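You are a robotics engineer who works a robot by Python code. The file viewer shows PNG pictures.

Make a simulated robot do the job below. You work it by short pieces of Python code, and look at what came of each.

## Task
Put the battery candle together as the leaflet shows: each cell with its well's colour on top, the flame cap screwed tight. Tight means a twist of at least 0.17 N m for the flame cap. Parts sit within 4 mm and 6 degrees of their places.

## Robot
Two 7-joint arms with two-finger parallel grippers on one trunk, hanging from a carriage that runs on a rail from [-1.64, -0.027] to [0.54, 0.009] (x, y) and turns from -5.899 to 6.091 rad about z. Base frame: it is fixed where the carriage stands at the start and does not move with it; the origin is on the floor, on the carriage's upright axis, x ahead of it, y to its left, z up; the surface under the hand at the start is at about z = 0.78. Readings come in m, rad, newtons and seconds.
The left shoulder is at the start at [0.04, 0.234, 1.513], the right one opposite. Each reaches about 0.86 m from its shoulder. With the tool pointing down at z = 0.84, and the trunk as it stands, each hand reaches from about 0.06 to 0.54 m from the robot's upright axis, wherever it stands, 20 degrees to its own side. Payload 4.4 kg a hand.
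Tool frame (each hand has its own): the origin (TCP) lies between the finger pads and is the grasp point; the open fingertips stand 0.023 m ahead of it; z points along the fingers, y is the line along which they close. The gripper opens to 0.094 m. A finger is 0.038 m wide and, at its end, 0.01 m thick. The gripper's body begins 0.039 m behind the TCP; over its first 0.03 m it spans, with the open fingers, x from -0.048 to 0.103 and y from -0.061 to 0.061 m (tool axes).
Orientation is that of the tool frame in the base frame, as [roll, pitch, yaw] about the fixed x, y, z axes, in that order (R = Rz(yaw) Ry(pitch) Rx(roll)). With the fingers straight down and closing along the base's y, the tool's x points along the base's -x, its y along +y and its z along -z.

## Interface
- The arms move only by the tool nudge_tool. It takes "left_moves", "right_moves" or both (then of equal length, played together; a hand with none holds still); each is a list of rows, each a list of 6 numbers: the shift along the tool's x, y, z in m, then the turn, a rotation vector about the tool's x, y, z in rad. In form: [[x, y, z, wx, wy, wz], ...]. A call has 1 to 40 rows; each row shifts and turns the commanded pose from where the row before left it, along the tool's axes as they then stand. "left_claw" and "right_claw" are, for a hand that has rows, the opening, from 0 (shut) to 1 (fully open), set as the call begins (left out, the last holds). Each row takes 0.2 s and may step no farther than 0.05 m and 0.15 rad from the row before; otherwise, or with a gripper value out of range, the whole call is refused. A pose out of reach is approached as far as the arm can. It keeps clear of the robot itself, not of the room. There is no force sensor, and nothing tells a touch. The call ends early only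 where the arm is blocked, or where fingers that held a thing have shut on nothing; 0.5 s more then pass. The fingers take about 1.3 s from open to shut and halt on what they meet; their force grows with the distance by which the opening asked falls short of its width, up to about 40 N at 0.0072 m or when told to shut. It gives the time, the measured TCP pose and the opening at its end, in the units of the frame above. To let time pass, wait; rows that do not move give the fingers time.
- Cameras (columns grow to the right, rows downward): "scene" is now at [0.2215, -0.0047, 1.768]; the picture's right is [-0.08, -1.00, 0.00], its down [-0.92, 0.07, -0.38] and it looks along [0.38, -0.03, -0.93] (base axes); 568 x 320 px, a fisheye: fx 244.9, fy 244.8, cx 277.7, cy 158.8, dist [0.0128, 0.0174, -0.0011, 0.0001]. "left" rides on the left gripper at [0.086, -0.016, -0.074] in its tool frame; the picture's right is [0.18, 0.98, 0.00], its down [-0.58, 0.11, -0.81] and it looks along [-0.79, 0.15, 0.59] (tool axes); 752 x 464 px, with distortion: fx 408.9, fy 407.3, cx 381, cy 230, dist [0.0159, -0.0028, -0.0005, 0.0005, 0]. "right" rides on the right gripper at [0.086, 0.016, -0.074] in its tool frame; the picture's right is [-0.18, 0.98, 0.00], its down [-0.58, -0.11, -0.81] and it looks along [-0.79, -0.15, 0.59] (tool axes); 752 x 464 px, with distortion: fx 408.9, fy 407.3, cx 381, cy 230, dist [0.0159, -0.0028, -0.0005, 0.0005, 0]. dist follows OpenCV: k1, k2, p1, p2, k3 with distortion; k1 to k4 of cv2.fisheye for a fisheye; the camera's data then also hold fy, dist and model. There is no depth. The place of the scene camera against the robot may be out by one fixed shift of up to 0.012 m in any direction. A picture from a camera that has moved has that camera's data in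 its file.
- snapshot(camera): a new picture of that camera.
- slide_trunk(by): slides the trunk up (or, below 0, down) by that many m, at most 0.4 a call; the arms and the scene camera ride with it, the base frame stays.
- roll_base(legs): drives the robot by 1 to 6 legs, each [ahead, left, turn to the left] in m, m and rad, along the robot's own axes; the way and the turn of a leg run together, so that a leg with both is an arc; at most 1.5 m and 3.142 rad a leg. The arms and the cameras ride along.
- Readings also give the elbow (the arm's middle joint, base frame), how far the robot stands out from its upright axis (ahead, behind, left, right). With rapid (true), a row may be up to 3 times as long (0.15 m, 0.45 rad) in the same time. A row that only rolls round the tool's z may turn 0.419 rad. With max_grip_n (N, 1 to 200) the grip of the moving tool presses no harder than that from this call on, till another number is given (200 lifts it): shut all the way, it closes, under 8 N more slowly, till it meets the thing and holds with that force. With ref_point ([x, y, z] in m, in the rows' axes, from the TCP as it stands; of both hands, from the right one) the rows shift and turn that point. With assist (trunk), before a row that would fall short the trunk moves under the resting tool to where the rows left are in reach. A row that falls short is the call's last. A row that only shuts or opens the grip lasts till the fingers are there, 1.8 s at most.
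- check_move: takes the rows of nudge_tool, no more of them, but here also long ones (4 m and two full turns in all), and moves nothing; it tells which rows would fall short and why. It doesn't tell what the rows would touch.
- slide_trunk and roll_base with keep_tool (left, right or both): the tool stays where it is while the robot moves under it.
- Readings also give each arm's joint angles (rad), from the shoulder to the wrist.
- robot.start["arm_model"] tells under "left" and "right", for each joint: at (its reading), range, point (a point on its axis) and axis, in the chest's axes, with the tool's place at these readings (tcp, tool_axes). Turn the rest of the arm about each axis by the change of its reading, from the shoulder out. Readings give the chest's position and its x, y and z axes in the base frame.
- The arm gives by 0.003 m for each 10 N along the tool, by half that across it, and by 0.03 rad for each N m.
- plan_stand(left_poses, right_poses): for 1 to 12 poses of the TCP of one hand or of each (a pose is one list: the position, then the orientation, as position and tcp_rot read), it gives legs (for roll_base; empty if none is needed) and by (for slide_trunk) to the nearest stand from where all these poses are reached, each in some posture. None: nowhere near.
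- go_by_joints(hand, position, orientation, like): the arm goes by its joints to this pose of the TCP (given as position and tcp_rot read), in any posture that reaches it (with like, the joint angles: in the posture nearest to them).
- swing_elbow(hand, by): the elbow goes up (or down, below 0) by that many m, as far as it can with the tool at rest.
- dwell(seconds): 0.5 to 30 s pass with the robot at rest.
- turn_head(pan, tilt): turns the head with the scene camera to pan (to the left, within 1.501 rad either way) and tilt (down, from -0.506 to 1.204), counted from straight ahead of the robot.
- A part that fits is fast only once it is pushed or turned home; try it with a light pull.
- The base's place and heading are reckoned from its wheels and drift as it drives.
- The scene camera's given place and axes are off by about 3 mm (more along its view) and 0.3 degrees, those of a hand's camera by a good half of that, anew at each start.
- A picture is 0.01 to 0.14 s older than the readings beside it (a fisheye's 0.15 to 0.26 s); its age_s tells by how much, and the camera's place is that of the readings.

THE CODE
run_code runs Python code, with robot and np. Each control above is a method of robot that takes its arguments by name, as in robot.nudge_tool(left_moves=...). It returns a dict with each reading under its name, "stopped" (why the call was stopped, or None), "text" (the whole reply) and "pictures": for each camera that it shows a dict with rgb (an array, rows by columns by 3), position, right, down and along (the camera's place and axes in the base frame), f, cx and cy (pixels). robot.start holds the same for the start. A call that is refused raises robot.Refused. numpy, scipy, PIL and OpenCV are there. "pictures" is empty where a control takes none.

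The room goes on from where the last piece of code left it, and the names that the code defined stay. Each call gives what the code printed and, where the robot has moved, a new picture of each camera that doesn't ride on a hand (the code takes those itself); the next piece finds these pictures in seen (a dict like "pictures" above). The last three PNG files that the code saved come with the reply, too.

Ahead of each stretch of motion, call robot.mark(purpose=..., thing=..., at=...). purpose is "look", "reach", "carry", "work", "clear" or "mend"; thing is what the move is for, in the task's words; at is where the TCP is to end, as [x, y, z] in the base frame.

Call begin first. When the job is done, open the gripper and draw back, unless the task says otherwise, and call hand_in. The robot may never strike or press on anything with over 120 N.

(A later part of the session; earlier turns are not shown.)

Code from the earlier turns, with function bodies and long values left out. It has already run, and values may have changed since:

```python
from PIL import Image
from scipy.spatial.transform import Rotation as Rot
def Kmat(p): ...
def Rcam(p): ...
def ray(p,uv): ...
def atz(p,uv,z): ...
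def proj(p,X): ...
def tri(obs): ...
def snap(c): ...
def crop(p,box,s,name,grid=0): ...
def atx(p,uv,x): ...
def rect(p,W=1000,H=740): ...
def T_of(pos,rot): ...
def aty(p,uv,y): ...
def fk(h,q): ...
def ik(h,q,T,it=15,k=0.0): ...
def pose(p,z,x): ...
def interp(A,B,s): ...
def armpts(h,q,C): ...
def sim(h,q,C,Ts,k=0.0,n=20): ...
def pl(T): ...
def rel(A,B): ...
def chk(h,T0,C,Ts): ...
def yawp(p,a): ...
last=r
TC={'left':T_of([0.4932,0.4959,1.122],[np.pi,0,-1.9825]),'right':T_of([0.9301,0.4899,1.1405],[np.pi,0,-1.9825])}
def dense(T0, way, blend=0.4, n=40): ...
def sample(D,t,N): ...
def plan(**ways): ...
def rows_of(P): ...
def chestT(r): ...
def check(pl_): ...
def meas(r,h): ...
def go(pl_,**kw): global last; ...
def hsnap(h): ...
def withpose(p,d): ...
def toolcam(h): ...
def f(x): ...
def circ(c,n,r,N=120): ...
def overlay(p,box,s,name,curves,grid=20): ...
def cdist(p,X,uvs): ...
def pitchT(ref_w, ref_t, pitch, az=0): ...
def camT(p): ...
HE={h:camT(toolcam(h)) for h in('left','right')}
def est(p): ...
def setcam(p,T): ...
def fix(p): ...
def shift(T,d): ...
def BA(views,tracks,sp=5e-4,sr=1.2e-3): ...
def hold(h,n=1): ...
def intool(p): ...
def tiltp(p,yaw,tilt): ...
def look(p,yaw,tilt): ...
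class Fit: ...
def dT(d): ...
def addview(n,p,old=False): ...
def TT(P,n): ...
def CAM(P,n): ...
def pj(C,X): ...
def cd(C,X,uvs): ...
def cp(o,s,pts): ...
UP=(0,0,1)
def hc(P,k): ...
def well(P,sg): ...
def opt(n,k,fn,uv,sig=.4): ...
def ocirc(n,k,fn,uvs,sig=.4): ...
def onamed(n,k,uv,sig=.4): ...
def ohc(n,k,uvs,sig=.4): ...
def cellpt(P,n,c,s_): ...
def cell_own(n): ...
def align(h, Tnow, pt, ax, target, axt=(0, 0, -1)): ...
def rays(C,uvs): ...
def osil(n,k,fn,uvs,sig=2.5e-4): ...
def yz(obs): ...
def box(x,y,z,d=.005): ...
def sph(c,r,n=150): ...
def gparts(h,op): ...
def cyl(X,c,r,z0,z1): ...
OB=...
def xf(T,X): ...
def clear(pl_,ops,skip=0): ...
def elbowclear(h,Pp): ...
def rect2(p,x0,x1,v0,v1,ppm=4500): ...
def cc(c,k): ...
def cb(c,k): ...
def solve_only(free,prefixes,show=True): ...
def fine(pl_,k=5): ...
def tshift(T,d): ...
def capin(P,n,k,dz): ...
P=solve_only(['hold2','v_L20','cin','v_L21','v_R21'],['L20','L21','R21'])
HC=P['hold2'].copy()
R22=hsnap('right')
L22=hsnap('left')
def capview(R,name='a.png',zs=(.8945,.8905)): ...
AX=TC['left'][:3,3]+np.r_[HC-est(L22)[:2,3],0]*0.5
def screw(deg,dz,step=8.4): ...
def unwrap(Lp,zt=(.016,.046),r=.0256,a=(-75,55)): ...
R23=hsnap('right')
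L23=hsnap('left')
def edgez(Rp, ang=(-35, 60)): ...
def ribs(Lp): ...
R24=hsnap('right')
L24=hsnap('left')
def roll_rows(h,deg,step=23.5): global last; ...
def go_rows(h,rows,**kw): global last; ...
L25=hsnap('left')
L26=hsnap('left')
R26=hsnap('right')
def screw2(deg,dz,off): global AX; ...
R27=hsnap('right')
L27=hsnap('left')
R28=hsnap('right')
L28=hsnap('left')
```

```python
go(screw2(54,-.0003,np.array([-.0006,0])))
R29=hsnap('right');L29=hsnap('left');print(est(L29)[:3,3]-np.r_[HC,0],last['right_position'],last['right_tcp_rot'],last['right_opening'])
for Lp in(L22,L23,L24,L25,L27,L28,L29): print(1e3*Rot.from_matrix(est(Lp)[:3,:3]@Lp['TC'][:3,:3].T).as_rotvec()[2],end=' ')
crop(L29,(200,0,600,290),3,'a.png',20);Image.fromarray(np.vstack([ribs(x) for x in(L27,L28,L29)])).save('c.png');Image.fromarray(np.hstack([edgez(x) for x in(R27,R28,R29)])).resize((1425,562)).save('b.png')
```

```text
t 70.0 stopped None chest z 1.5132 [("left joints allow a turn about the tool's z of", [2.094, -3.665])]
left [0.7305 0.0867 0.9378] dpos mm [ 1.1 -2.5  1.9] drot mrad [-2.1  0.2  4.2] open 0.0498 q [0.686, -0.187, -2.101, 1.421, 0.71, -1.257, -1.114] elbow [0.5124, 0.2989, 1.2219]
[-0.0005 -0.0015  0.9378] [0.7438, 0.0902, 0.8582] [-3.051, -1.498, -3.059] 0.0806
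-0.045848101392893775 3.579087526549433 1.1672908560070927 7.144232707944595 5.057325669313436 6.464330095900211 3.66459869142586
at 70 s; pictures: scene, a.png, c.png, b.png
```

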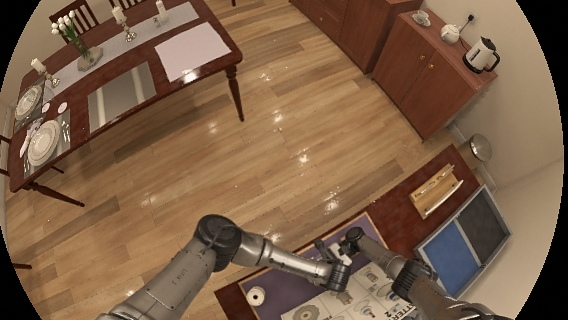

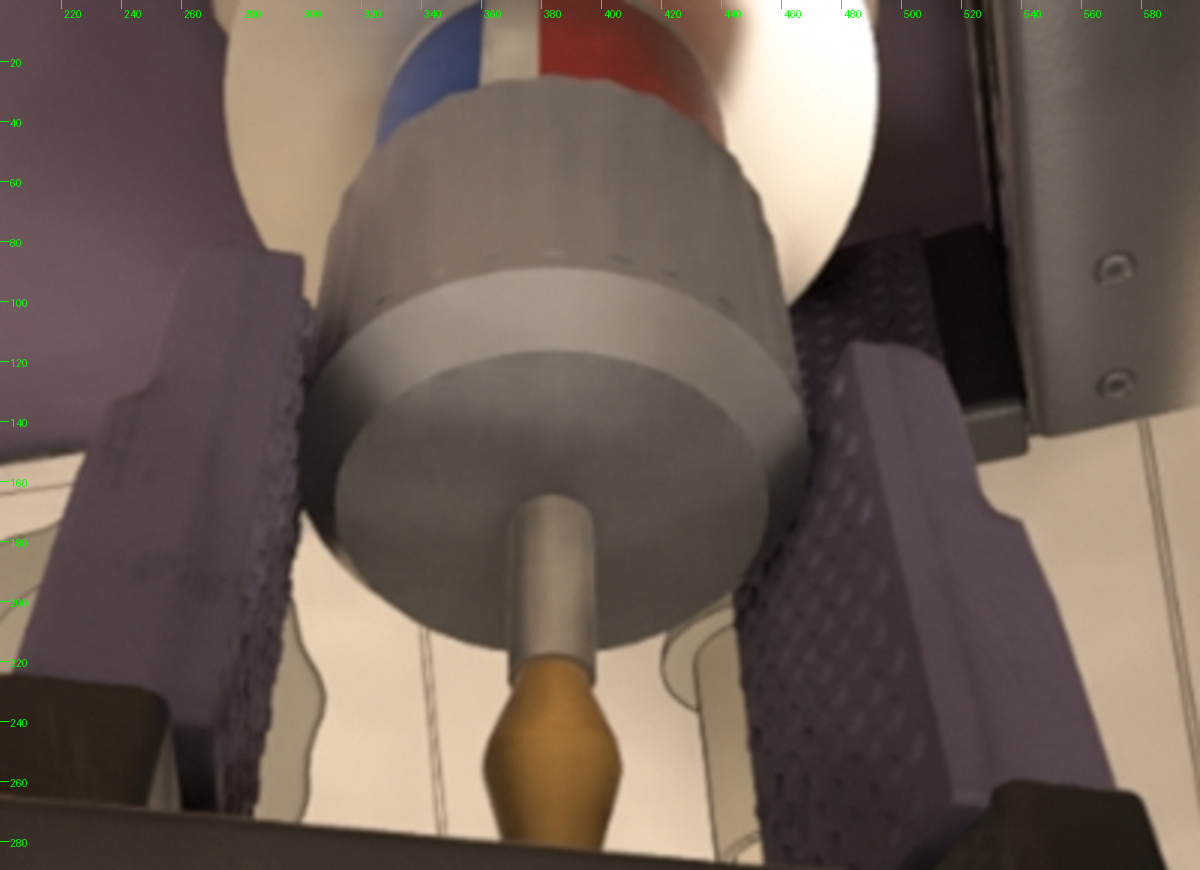

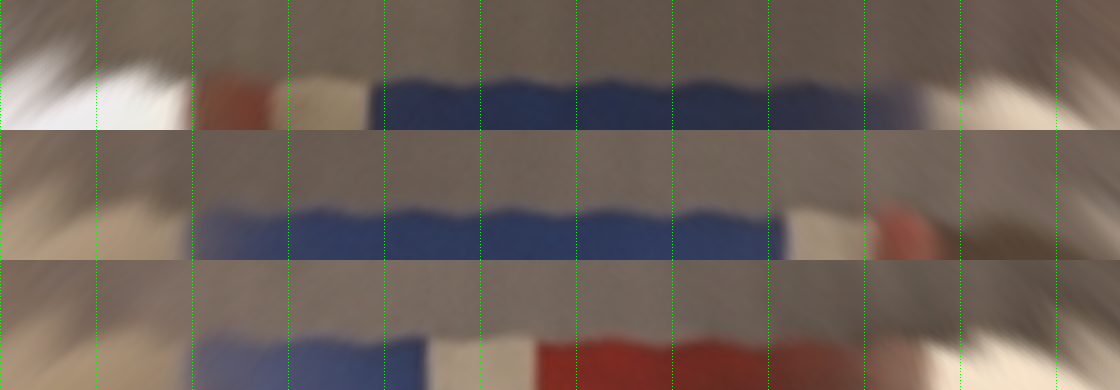

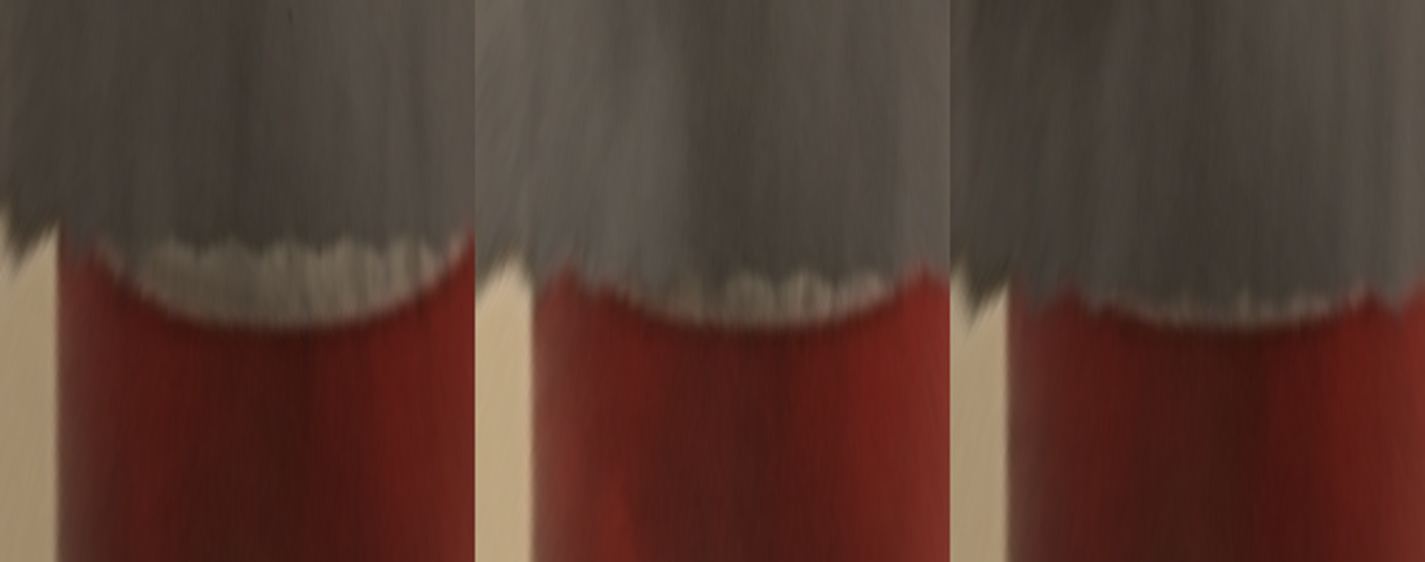

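```python
go(screw2(54,-.0003,np.array([-.0006,.0003])))
R30=hsnap('right');L30=hsnap('left');print(est(L30)[:3,3]-np.r_[HC,0],last['right_position'],last['right_tcp_rot'],last['right_opening'])
for Lp in(L27,L28,L29,L30): print(1e3*Rot.from_matrix(est(Lp)[:3,:3]@Lp['TC'][:3,:3].T).as_rotvec()[2],end=' ')
crop(L30,(200,0,600,290),3,'a.png',20);Image.fromarray(np.vstack([ribs(x) for x in(L28,L29,L30)])).save('c.png');Image.fromarray(np.hstack([edgez(x) for x in(R28,R29,R30)])).resize((1425,562)).save('b.png')
```

```text
t 71.7 stopped None chest z 1.5154 [("left joints allow a turn about the tool's z of", [1.222, -3.665])]
left [0.7293 0.0884 0.9361] dpos mm [-0.1 -1.1  0.5] drot mrad [-3.   5.4  8.7] open 0.0498 q [0.684, -0.185, -2.1, 1.417, 0.712, -1.257, -2.056] elbow [0.5098, 0.3006, 1.2203]
[-0.0013 -0.0007  0.9372] [0.7439, 0.0903, 0.8582] [-3.051, -1.498, -3.059] 0.0806
5.057325669313436 6.464330095900211 3.66459869142586 9.375223577125631
at 72 s; pictures: scene, a.png, c.png, b.png
```

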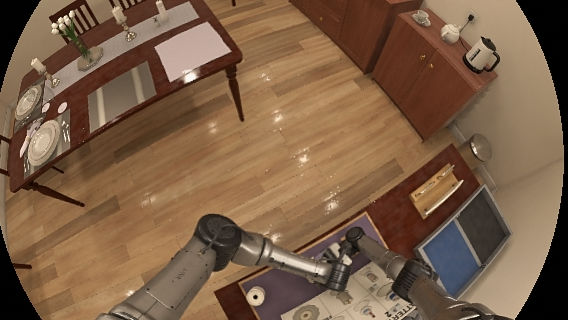

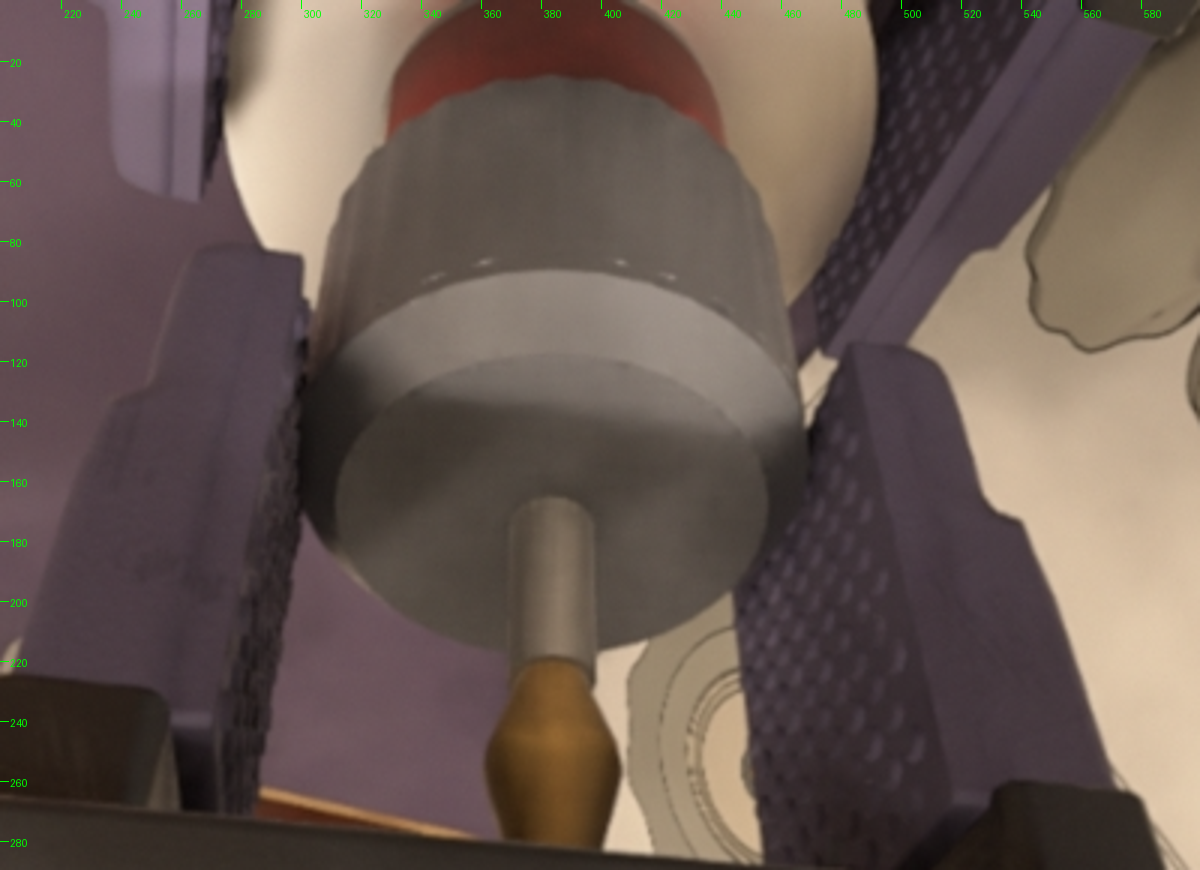

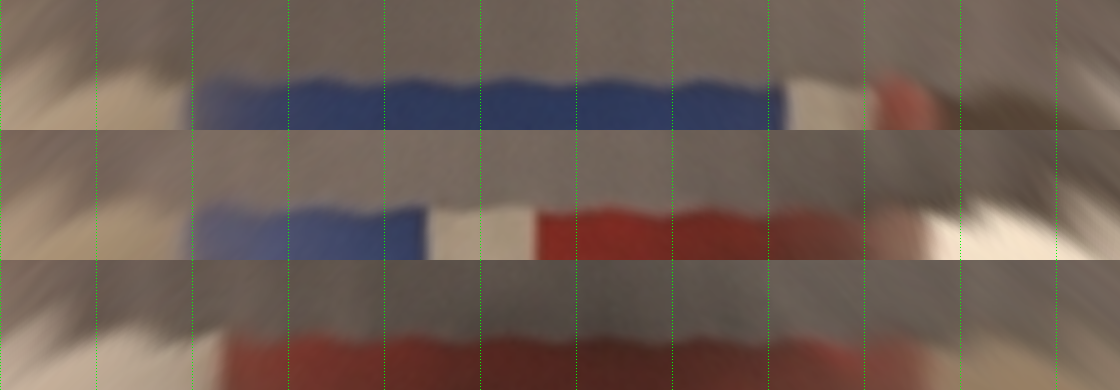

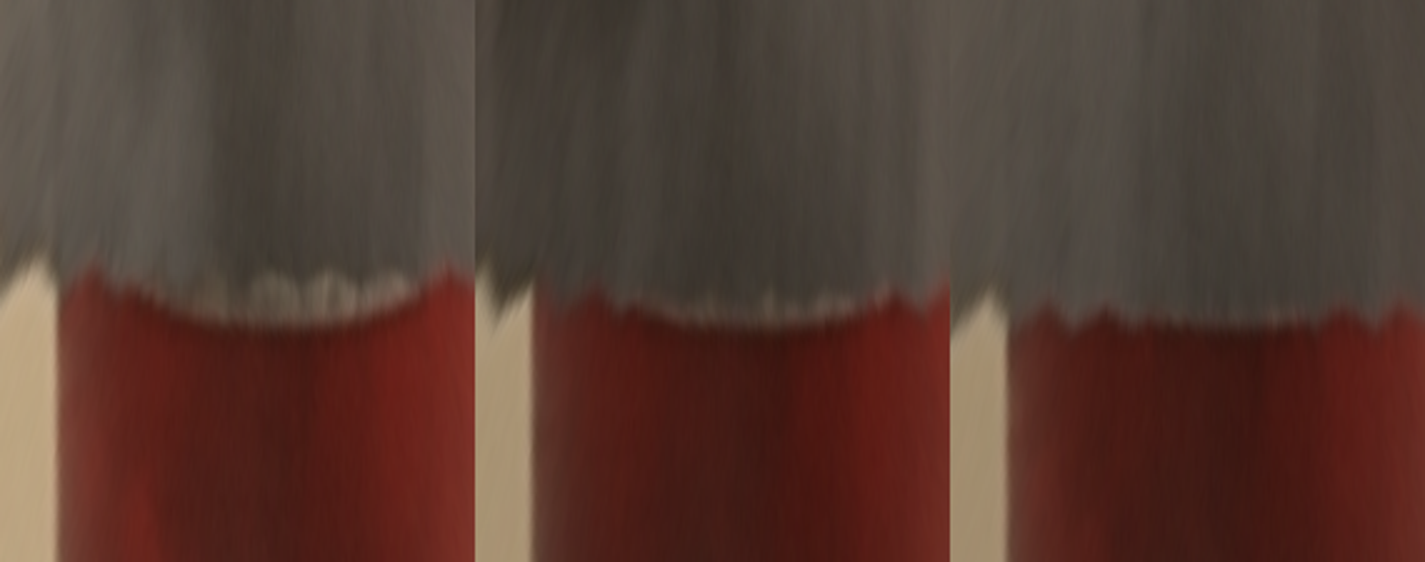

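```python
go(screw2(42,-.0002,np.array([-.0004,.0003])))
R31=hsnap('right');L31=hsnap('left');print(est(L31)[:3,3]-np.r_[HC,0],last['right_position'],last['right_tcp_rot'],last['right_opening'])
for Lp in(L27,L28,L29,L30,L31): print(1e3*Rot.from_matrix(est(Lp)[:3,:3]@Lp['TC'][:3,:3].T).as_rotvec()[2],end=' ')
crop(L31,(200,0,600,290),3,'a.png',20);Image.fromarray(np.vstack([ribs(x) for x in(L29,L30,L31)])).save('c.png');Image.fromarray(np.hstack([edgez(x) for x in(R29,R30,R31)])).resize((1425,562)).save('b.png')
```

```text
t 73.0 stopped None chest z 1.5152 [("left joints allow a turn about the tool's z of", [0.349, -4.189])]
left [0.7284 0.0892 0.9369] dpos mm [-1.2 -0.3  1.5] drot mrad [0.  5.6 4.7] open 0.0498 q [0.768, -0.241, -2.211, 1.415, 0.799, -1.18, -2.705] elbow [0.5369, 0.3103, 1.2435]
[-0.0012 -0.0002  0.9372] [0.7439, 0.0903, 0.8582] [-3.049, -1.499, -3.061] 0.0806
5.057325669313436 6.464330095900211 3.66459869142586 9.375223577125631 5.658001685364531
at 73 s; pictures: scene, a.png, c.png, b.png
```

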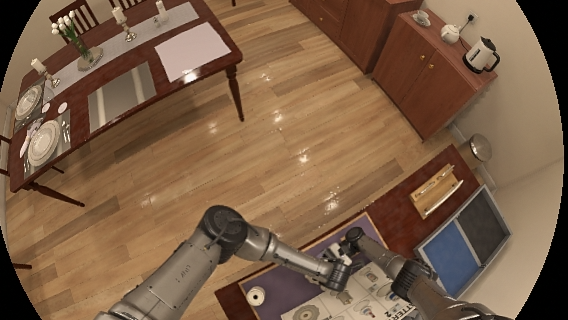

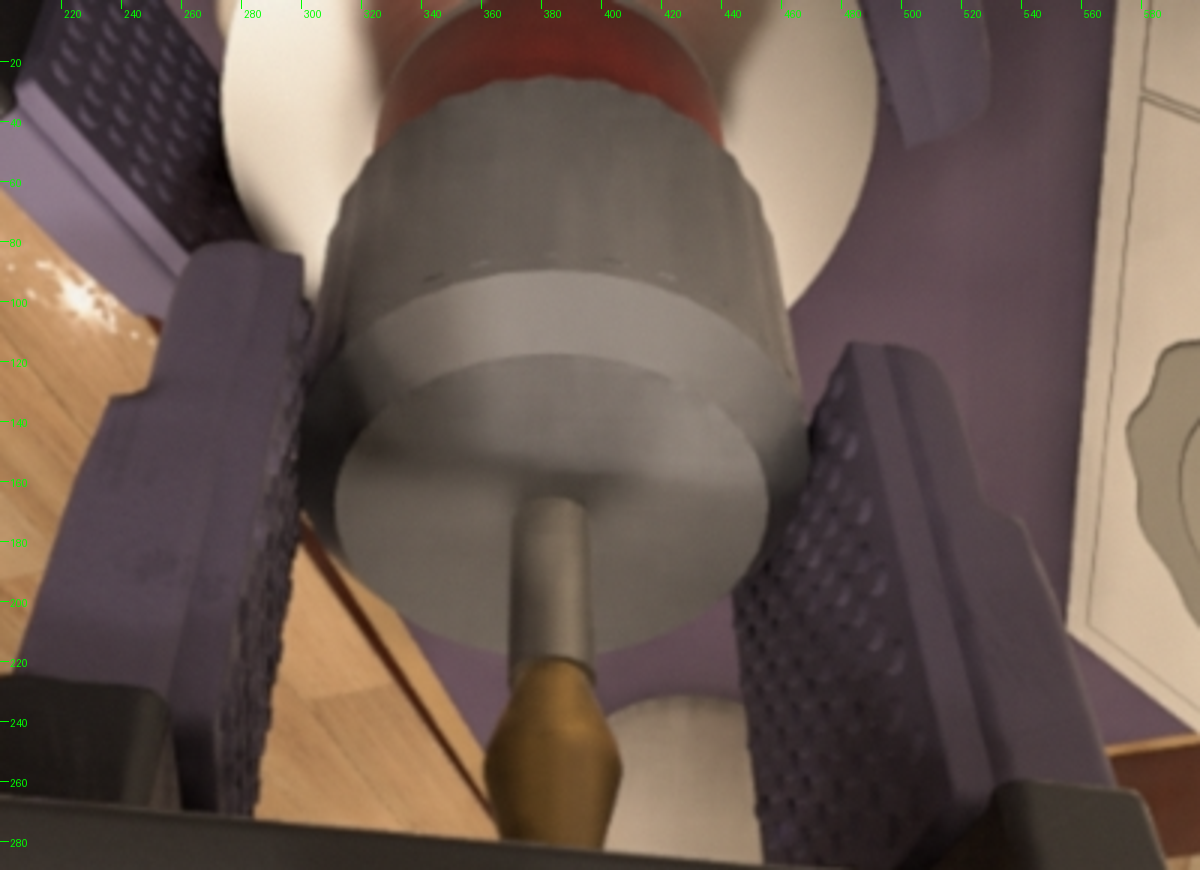

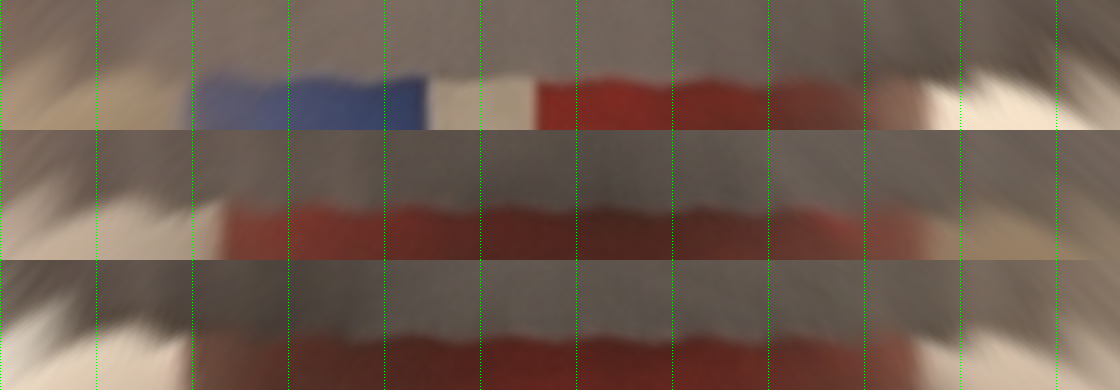

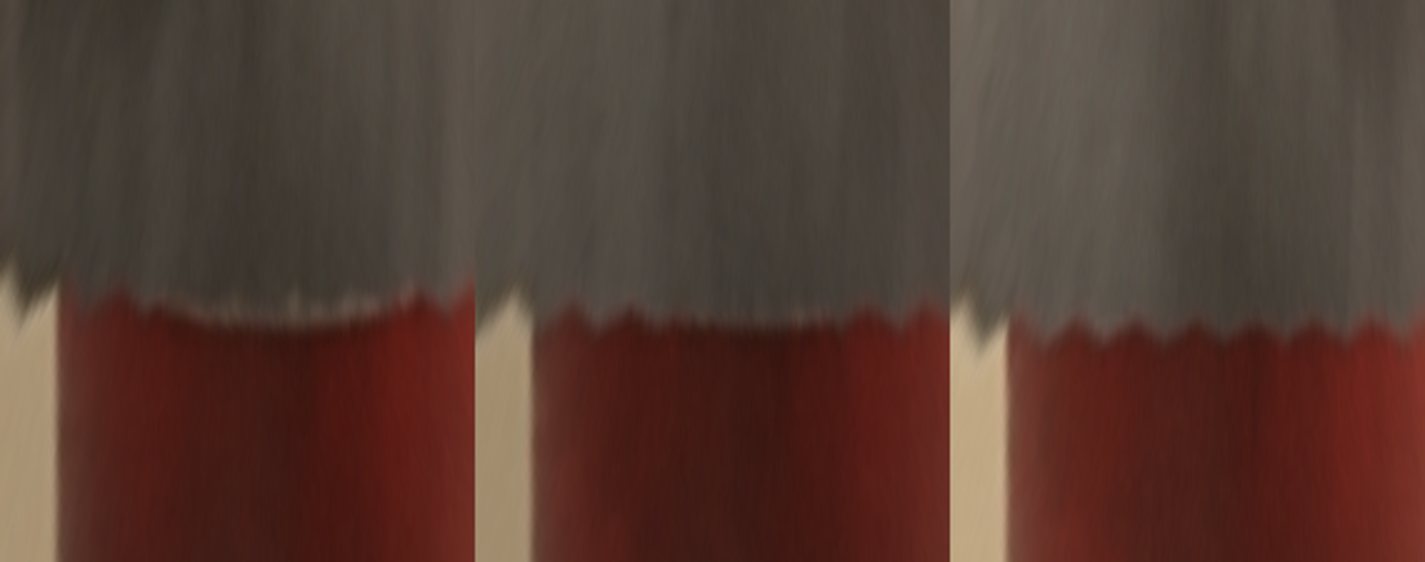

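```python
yaw=np.degrees(np.arctan2(TC['left'][1,0],TC['left'][0,0]));T1=yawp((*(HC+[-.0012,.0008]),.9356),yaw)
go(hold('left'),left_claw=0.68)
go_rows('left',[rel(TC['left'],T1)]+roll_rows('left',-200))
L32=hsnap('left');R32=hsnap('right');print(est(L32)[:3,3]-np.r_[HC,0])
overlay(setcam(L32,HE['left']@dT(P['he_left'])),(200,0,600,290),4,'b.png',[circ((0,0,.0162),UP,.0256),circ((0,0,.0106),UP,.0211),circ((0,0,.0469),UP,.0256)])
```

```text
t 73.7 stopped None chest z 1.5152 [("left joints allow a turn about the tool's z of", [0.349, -4.189])]
left [0.729  0.0904 0.9364] dpos mm [-0.6  0.9  1. ] drot mrad [0.4 2.  1.7] open 0.0641 q [0.768, -0.241, -2.213, 1.414, 0.798, -1.18, -2.707] elbow [0.5364, 0.3104, 1.242]
t 76.2 None [("left joints allow a turn about the tool's z of", [3.84, -0.698])] [0.7292 0.0908 0.9364] dpos [0.4 0.8 0.8] drot [ 1.2 -3.2 12. ] 0.0641 [0.063, -0.094, -1.321, 1.417, 0.037, -1.52, 0.035]
[-0.0013  0.0007  0.9368]
at 76 s; pictures: scene, b.png
```

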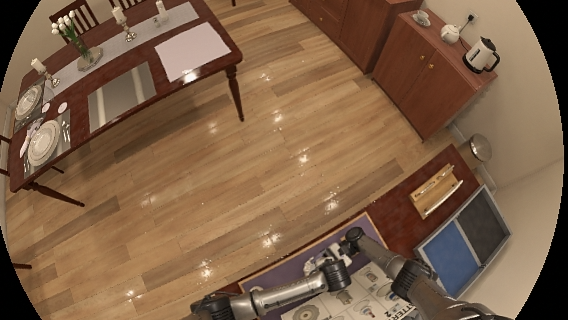

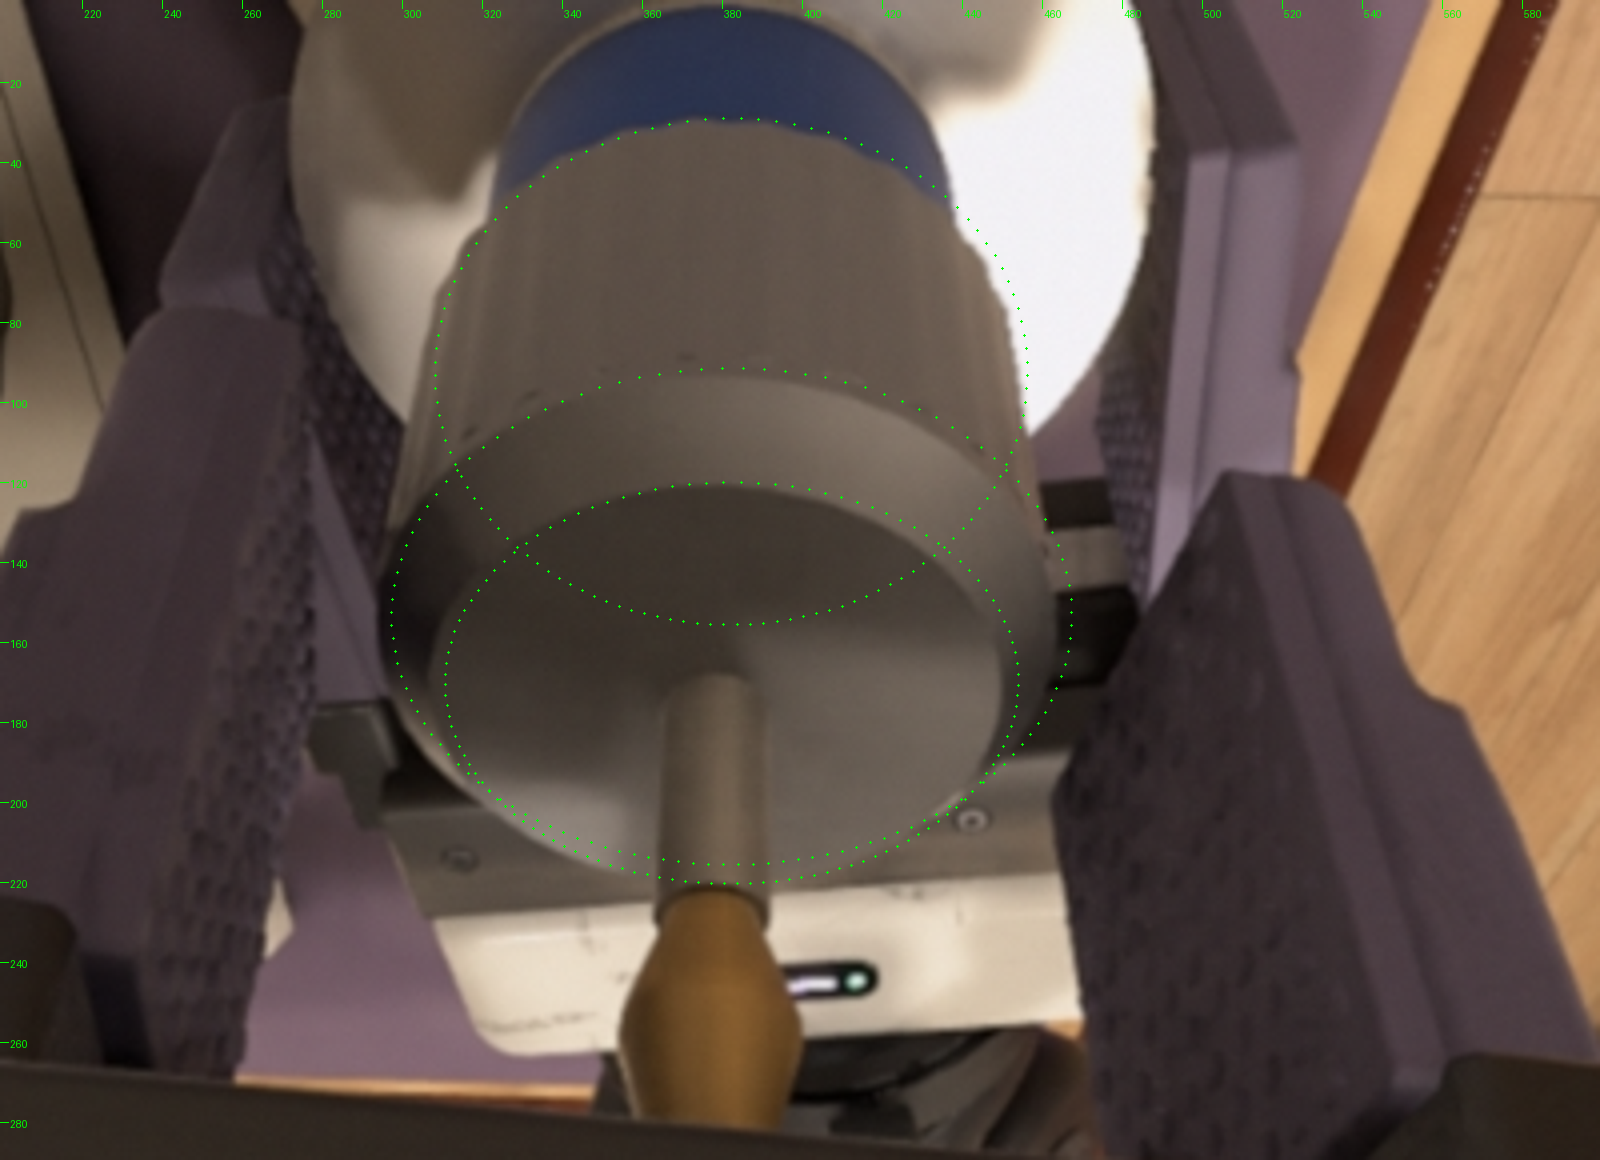

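```python
go(dict(left=[TC['left']]+[shift(TC['left'],(0,-.001,0))]*4),left_claw=0.0,max_grip_n=14)
L33=hsnap('left');R33=hsnap('right')
go(screw2(42,-.0004,np.array([-.0008,0])))
R34=hsnap('right');L34=hsnap('left');print(est(L34)[:3,3]-np.r_[HC,0],last['right_position'],last['right_tcp_rot'],last['right_opening'])
lag=lambda Lp:round(1e3*Rot.from_matrix(est(Lp)[:3,:3]@Lp['TC'][:3,:3].T).as_rotvec()[2],1)
print([lag(x) for x in(L32,L33,L34)])
crop(L34,(200,0,600,290),3,'a.png',20);Image.fromarray(np.vstack([ribs(x) for x in(L33,L34)])).save('c.png');Image.fromarray(np.hstack([edgez(x) for x in(R31,R33,R34)])).resize((1425,562)).save('b.png')
```

```text
t 77.5 stopped None chest z 1.5152 [("left joints allow a turn about the tool's z of", [3.84, -0.698])]
left [0.7309 0.089  0.9369] dpos mm [2.1 0.  1.3] drot mrad [ 1.  -4.2  8. ] open 0.0499 q [0.063, -0.094, -1.326, 1.417, 0.035, -1.52, 0.033] elbow [0.4084, 0.1423, 1.1427]
t 78.9 stopped None chest z 1.5153 [("left joints allow a turn about the tool's z of", [3.142, -1.396])]
left [0.7314 0.0882 0.9359] dpos mm [ 2.2 -1.   0.7] drot mrad [-7.  -2.5  7.1] open 0.0505 q [0.22, -0.073, -1.517, 1.412, 0.222, -1.497, -0.525] elbow [0.4257, 0.191, 1.1506]
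[ 0.0008 -0.001   0.9365] [0.7439, 0.0903, 0.8582] [-3.05, -1.499, -3.06] 0.0806
[np.float64(12.4), np.float64(7.6), np.float64(7.2)]
at 79 s; pictures: scene, a.png, c.png, b.png
```

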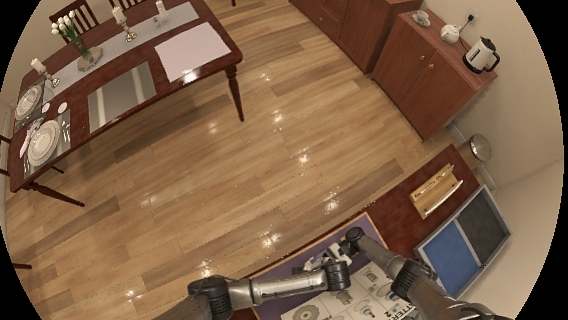

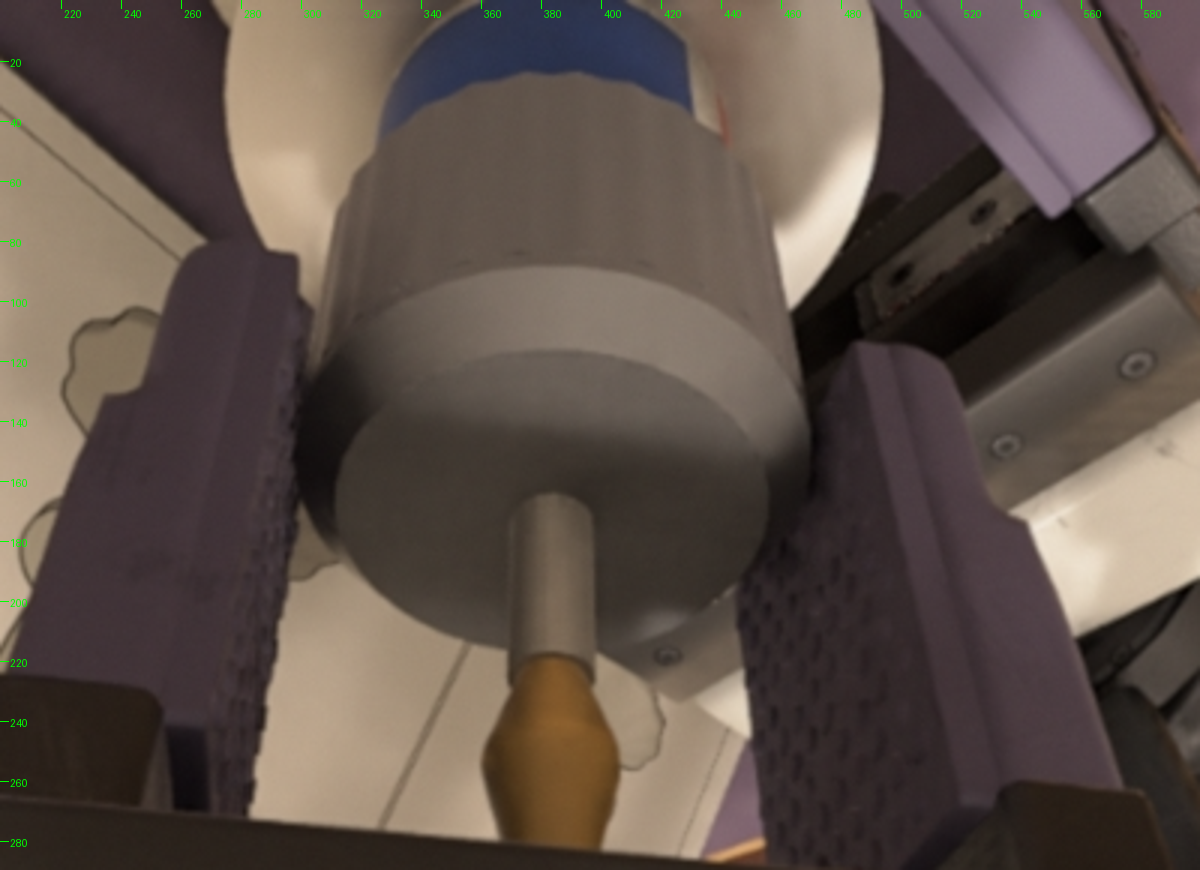

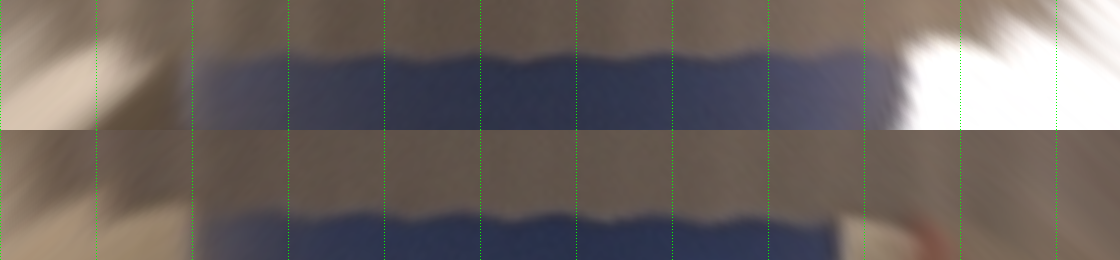

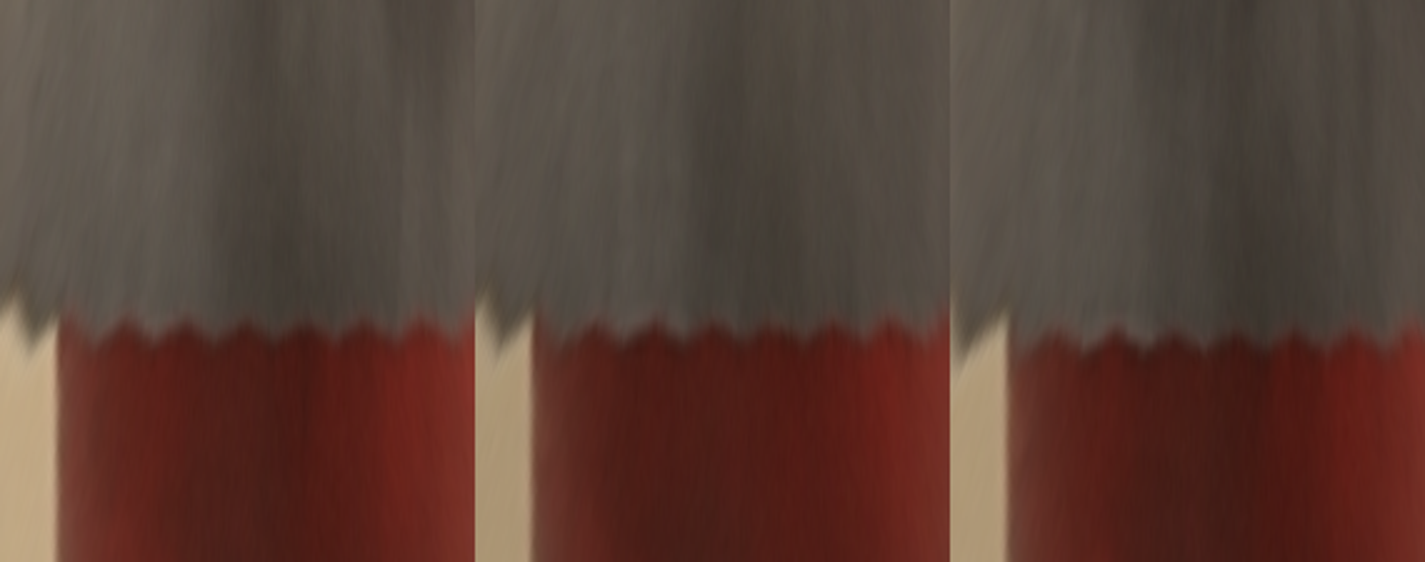

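```python
def edgefit(Rp):
    g=edgez(Rp).astype(float);red=(g[...,0]-g[...,1])/(g[...,0]+g[...,1]);a=np.linspace(-35,60,190);z=[]
    for j in range(190):
        c=red[130:210,j];lo,hi=c[:12].mean(),c[-12:].mean();z.append(.899-5e-5*(130+np.sum(1-np.clip((c-lo)/(hi-lo),0,1))))
    z=np.array(z)[40:185];a=a[40:185];w=np.radians(a*30);M=np.c_[np.ones_like(a),a-20,(a-20)**2,np.cos(w),np.sin(w)];k=np.linalg.lstsq(M,z,rcond=None)[0]
    return round(z.mean()*1e3,3),round(np.degrees(np.arctan2(k[4],k[3]))/30,2)
print([edgefit(x) for x in(R31,R32,R33,R34)])
AX=TC['left'][:3,3].copy();pc=screw(7,0,1.8);pc['left']=[TC['left']]*2+pc['left']
go(pc,left_claw=0.0,max_grip_n=22)
R35=hsnap('right');L35=hsnap('left');print(last['right_position'],last['right_tcp_rot'],last['right_opening'],last['right_joint angles'])
print([lag(x) for x in(L33,L34,L35)],edgefit(R35))
Image.fromarray(np.vstack([ribs(x) for x in(L33,L34,L35)])).save('c.png');Image.fromarray(np.hstack([edgez(x) for x in(R33,R34,R35)])).resize((1425,562)).save('b.png')
```

```text
[(np.float64(890.714), np.float64(1.99)), (np.float64(890.647), np.float64(0.66)), (np.float64(890.699), np.float64(0.6)), (np.float64(890.485), np.float64(-2.04))]
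t 80.3 stopped None chest z 1.5152 [("left joints allow a turn about the tool's z of", [3.142, -1.571])]
left [0.7311 0.0883 0.9359] dpos mm [ 1.9 -0.9  0.7] drot mrad [-1.7  0.8 22.2] open 0.05 q [0.243, -0.073, -1.548, 1.412, 0.244, -1.496, -0.606] elbow [0.4255, 0.1986, 1.1558]
[0.7439, 0.0903, 0.8582] [-3.051, -1.499, -3.06] 0.0806 [0.124, 0.356, -0.951, 0.707, 2.011, -1.587, 0.567]
[np.float64(7.6), np.float64(7.2), np.float64(21.7)] (np.float64(890.5), np.float64(-1.97))
at 80 s; pictures: scene, c.png, b.png
```

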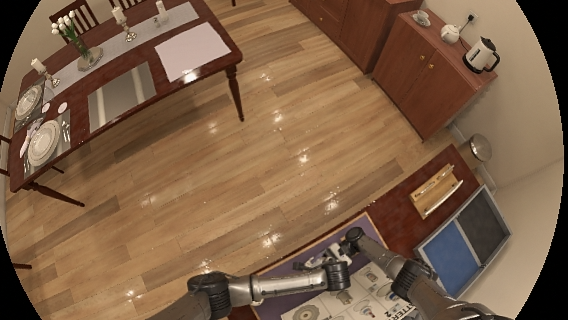

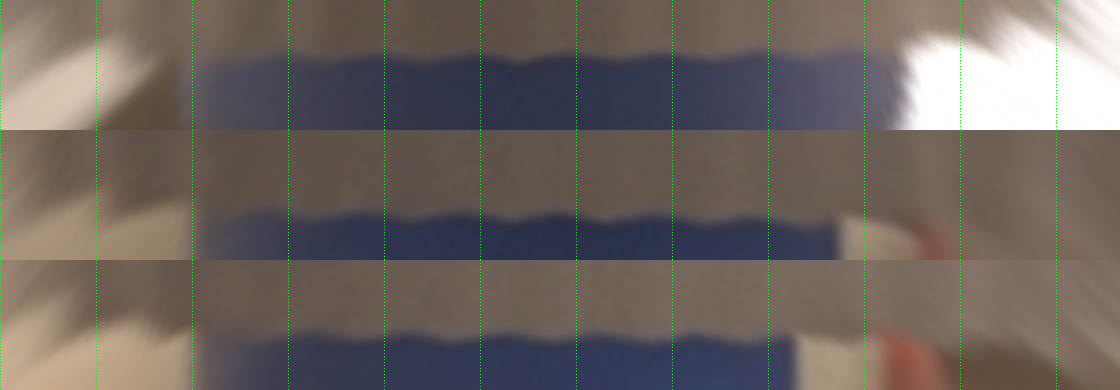

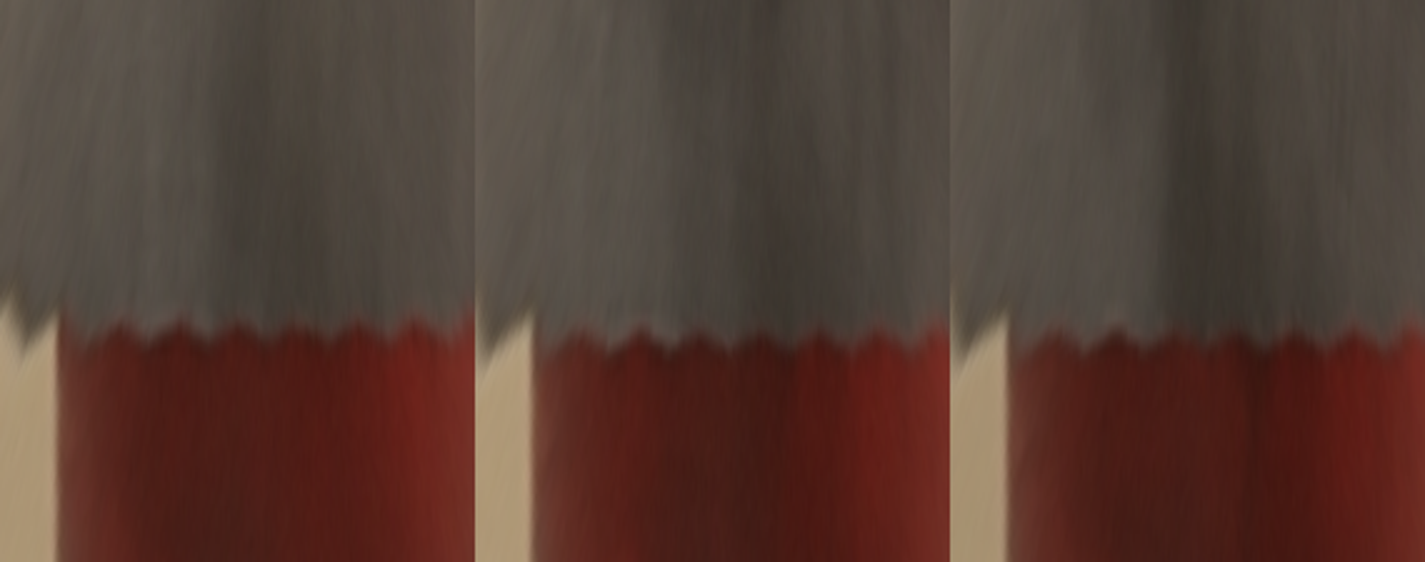

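```python
go(plan(left=[(shift(TC['left'],(0,0,.003)),0.04)]))
R36=hsnap('right');print(edgefit(R36))
robot.mark(purpose='clear',thing='flame cap',at=[float(HC[0]),float(HC[1]),1.01])
go(hold('left'),left_claw=0.84)
R37=hsnap('right');L37=hsnap('left');print(edgefit(R37),lag(L37))
yaw=np.degrees(np.arctan2(TC['left'][1,0],TC['left'][0,0]));print(yaw)
SLV=P['slv'].copy();OB['cap']=lambda X:np.minimum(cyl(X,HC,.0257,.89,.927),cyl(X,HC,.0065,.89,.977))
GS=yawp((*SLV,.8785),yaw)
pc=plan(left=[(shift(TC['left'],(0,0,.09)),0.6,.3),(shift(GS,(0.02,0,.10)),0.9),(shift(GS,(0,0,.034)),0.5)]);check(pc);clear(fine(pc),dict(right=.083,left=.079))
for yw in(yaw,160,90):
    Ls=[TC['left'],GS,shift(GS,(0.03,0,.15)),yawp((*(HC+[-.08,0]),1.075),yw),yawp((*HC,1.075),yw),yawp((*HC,1.0),yw),yawp((*HC,.948),yw)]
    print(yw,robot.check_move(left_moves=rows_of(Ls))['text'])
S37=snap('scene');crop(S37,(225,220,375,320),9,'c.png',10)
```

```text
t 80.7 stopped None chest z 1.5151 [("left joints allow a turn about the tool's z of", [3.142, -1.571])]
left [0.7309 0.0882 0.9359] dpos mm [ 1.7 -1.  -2.3] drot mrad [ 0.2  3.3 13.2] open 0.0499 q [0.244, -0.073, -1.55, 1.414, 0.244, -1.496, -0.611] elbow [0.4269, 0.1999, 1.1521]
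(np.float64(890.522), np.float64(-1.91))
t 81.7 stopped None chest z 1.5153 [("left joints allow a turn about the tool's z of", [3.142, -1.571])]
left [0.7311 0.088  0.9389] dpos mm [ 1.9 -1.2  0.7] drot mrad [-1.4  2.2  3.2] open 0.0785 q [0.248, -0.072, -1.552, 1.421, 0.25, -1.501, -0.618] elbow [0.4287, 0.1998, 1.1544]
(np.float64(890.018), np.float64(-2.3)) 4.8
123.00044583521624
rows 11 every row is in reach
left [ 0.15  0.54 -1.65  1.88  0.11 -1.33 -0.54] elbow [0.2026 0.2478 1.1817] leaf 0.191 miny 0.20 min|q6| 1.33
left {'holder': '24 finger@0', 'cap': '6 body@0', 'sleeve': '16 finger@54', 'leaf': '98 finger@0', 'cradle': '133 finger@0', 'mat': '95 finger@54', 'hand': '12 finger@1'}
123.00044583521624 every row is in reach
160 every row is in reach
90 every row is in reach
at 82 s; pictures: scene, c.png
```

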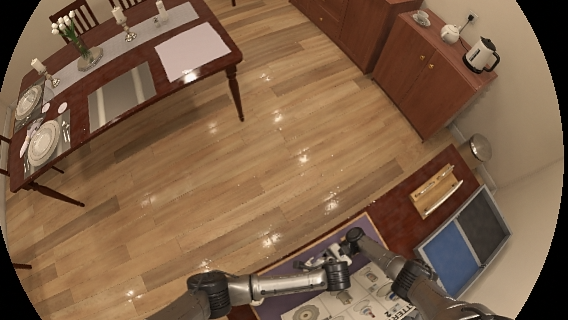

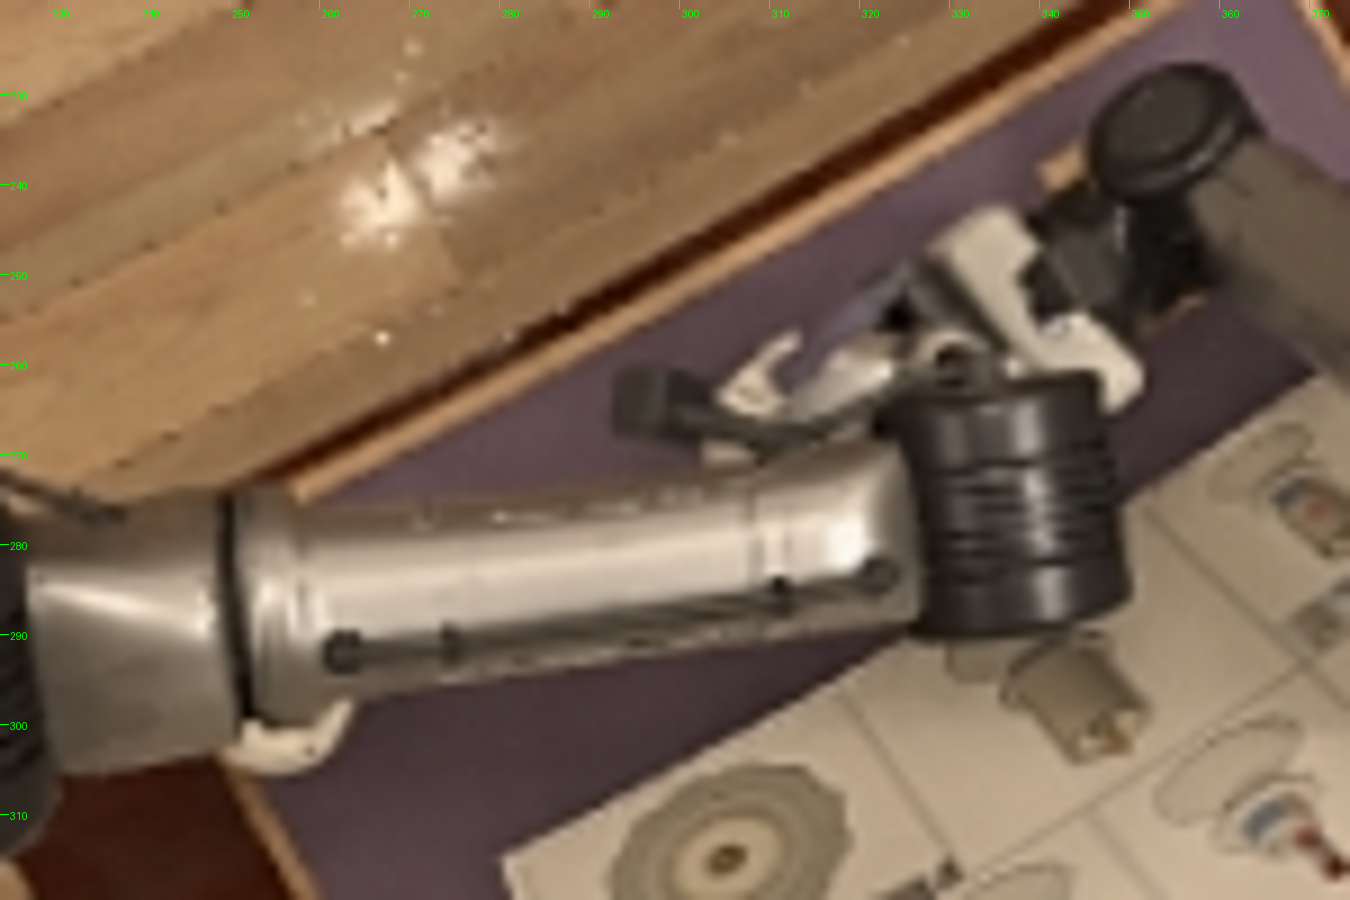

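```python
robot.mark(purpose='reach',thing='candle sleeve',at=[float(v) for v in GS[:3,3]])
go(pc)
L38=hsnap('left');R38=hsnap('right');print(est(L38)[:3,3]-np.r_[SLV,0])
overlay(fix(L38),(200,0,600,290),4,'a.png',[circ((*SLV,.8756),UP,.0307,60),circ((*SLV,.8684),UP,.0088,30)]);crop(R38,(150,0,650,300),3,'b.png',20)
```

```text
t 84.4 stopped None chest z 1.5153 [("left joints allow a turn about the tool's z of", [3.316, -4.014])]
left [0.4826 0.1155 0.912 ] dpos mm [ 0.6 -0.4 -0.5] drot mrad [-1.4  2.2  3.2] open 0.0785 q [0.138, 0.546, -1.639, 1.892, 0.106, -1.34, -0.546] elbow [0.201, 0.2456, 1.1796]
[-0.0002 -0.001   0.9135]
at 84 s; pictures: scene, a.png, b.png
```

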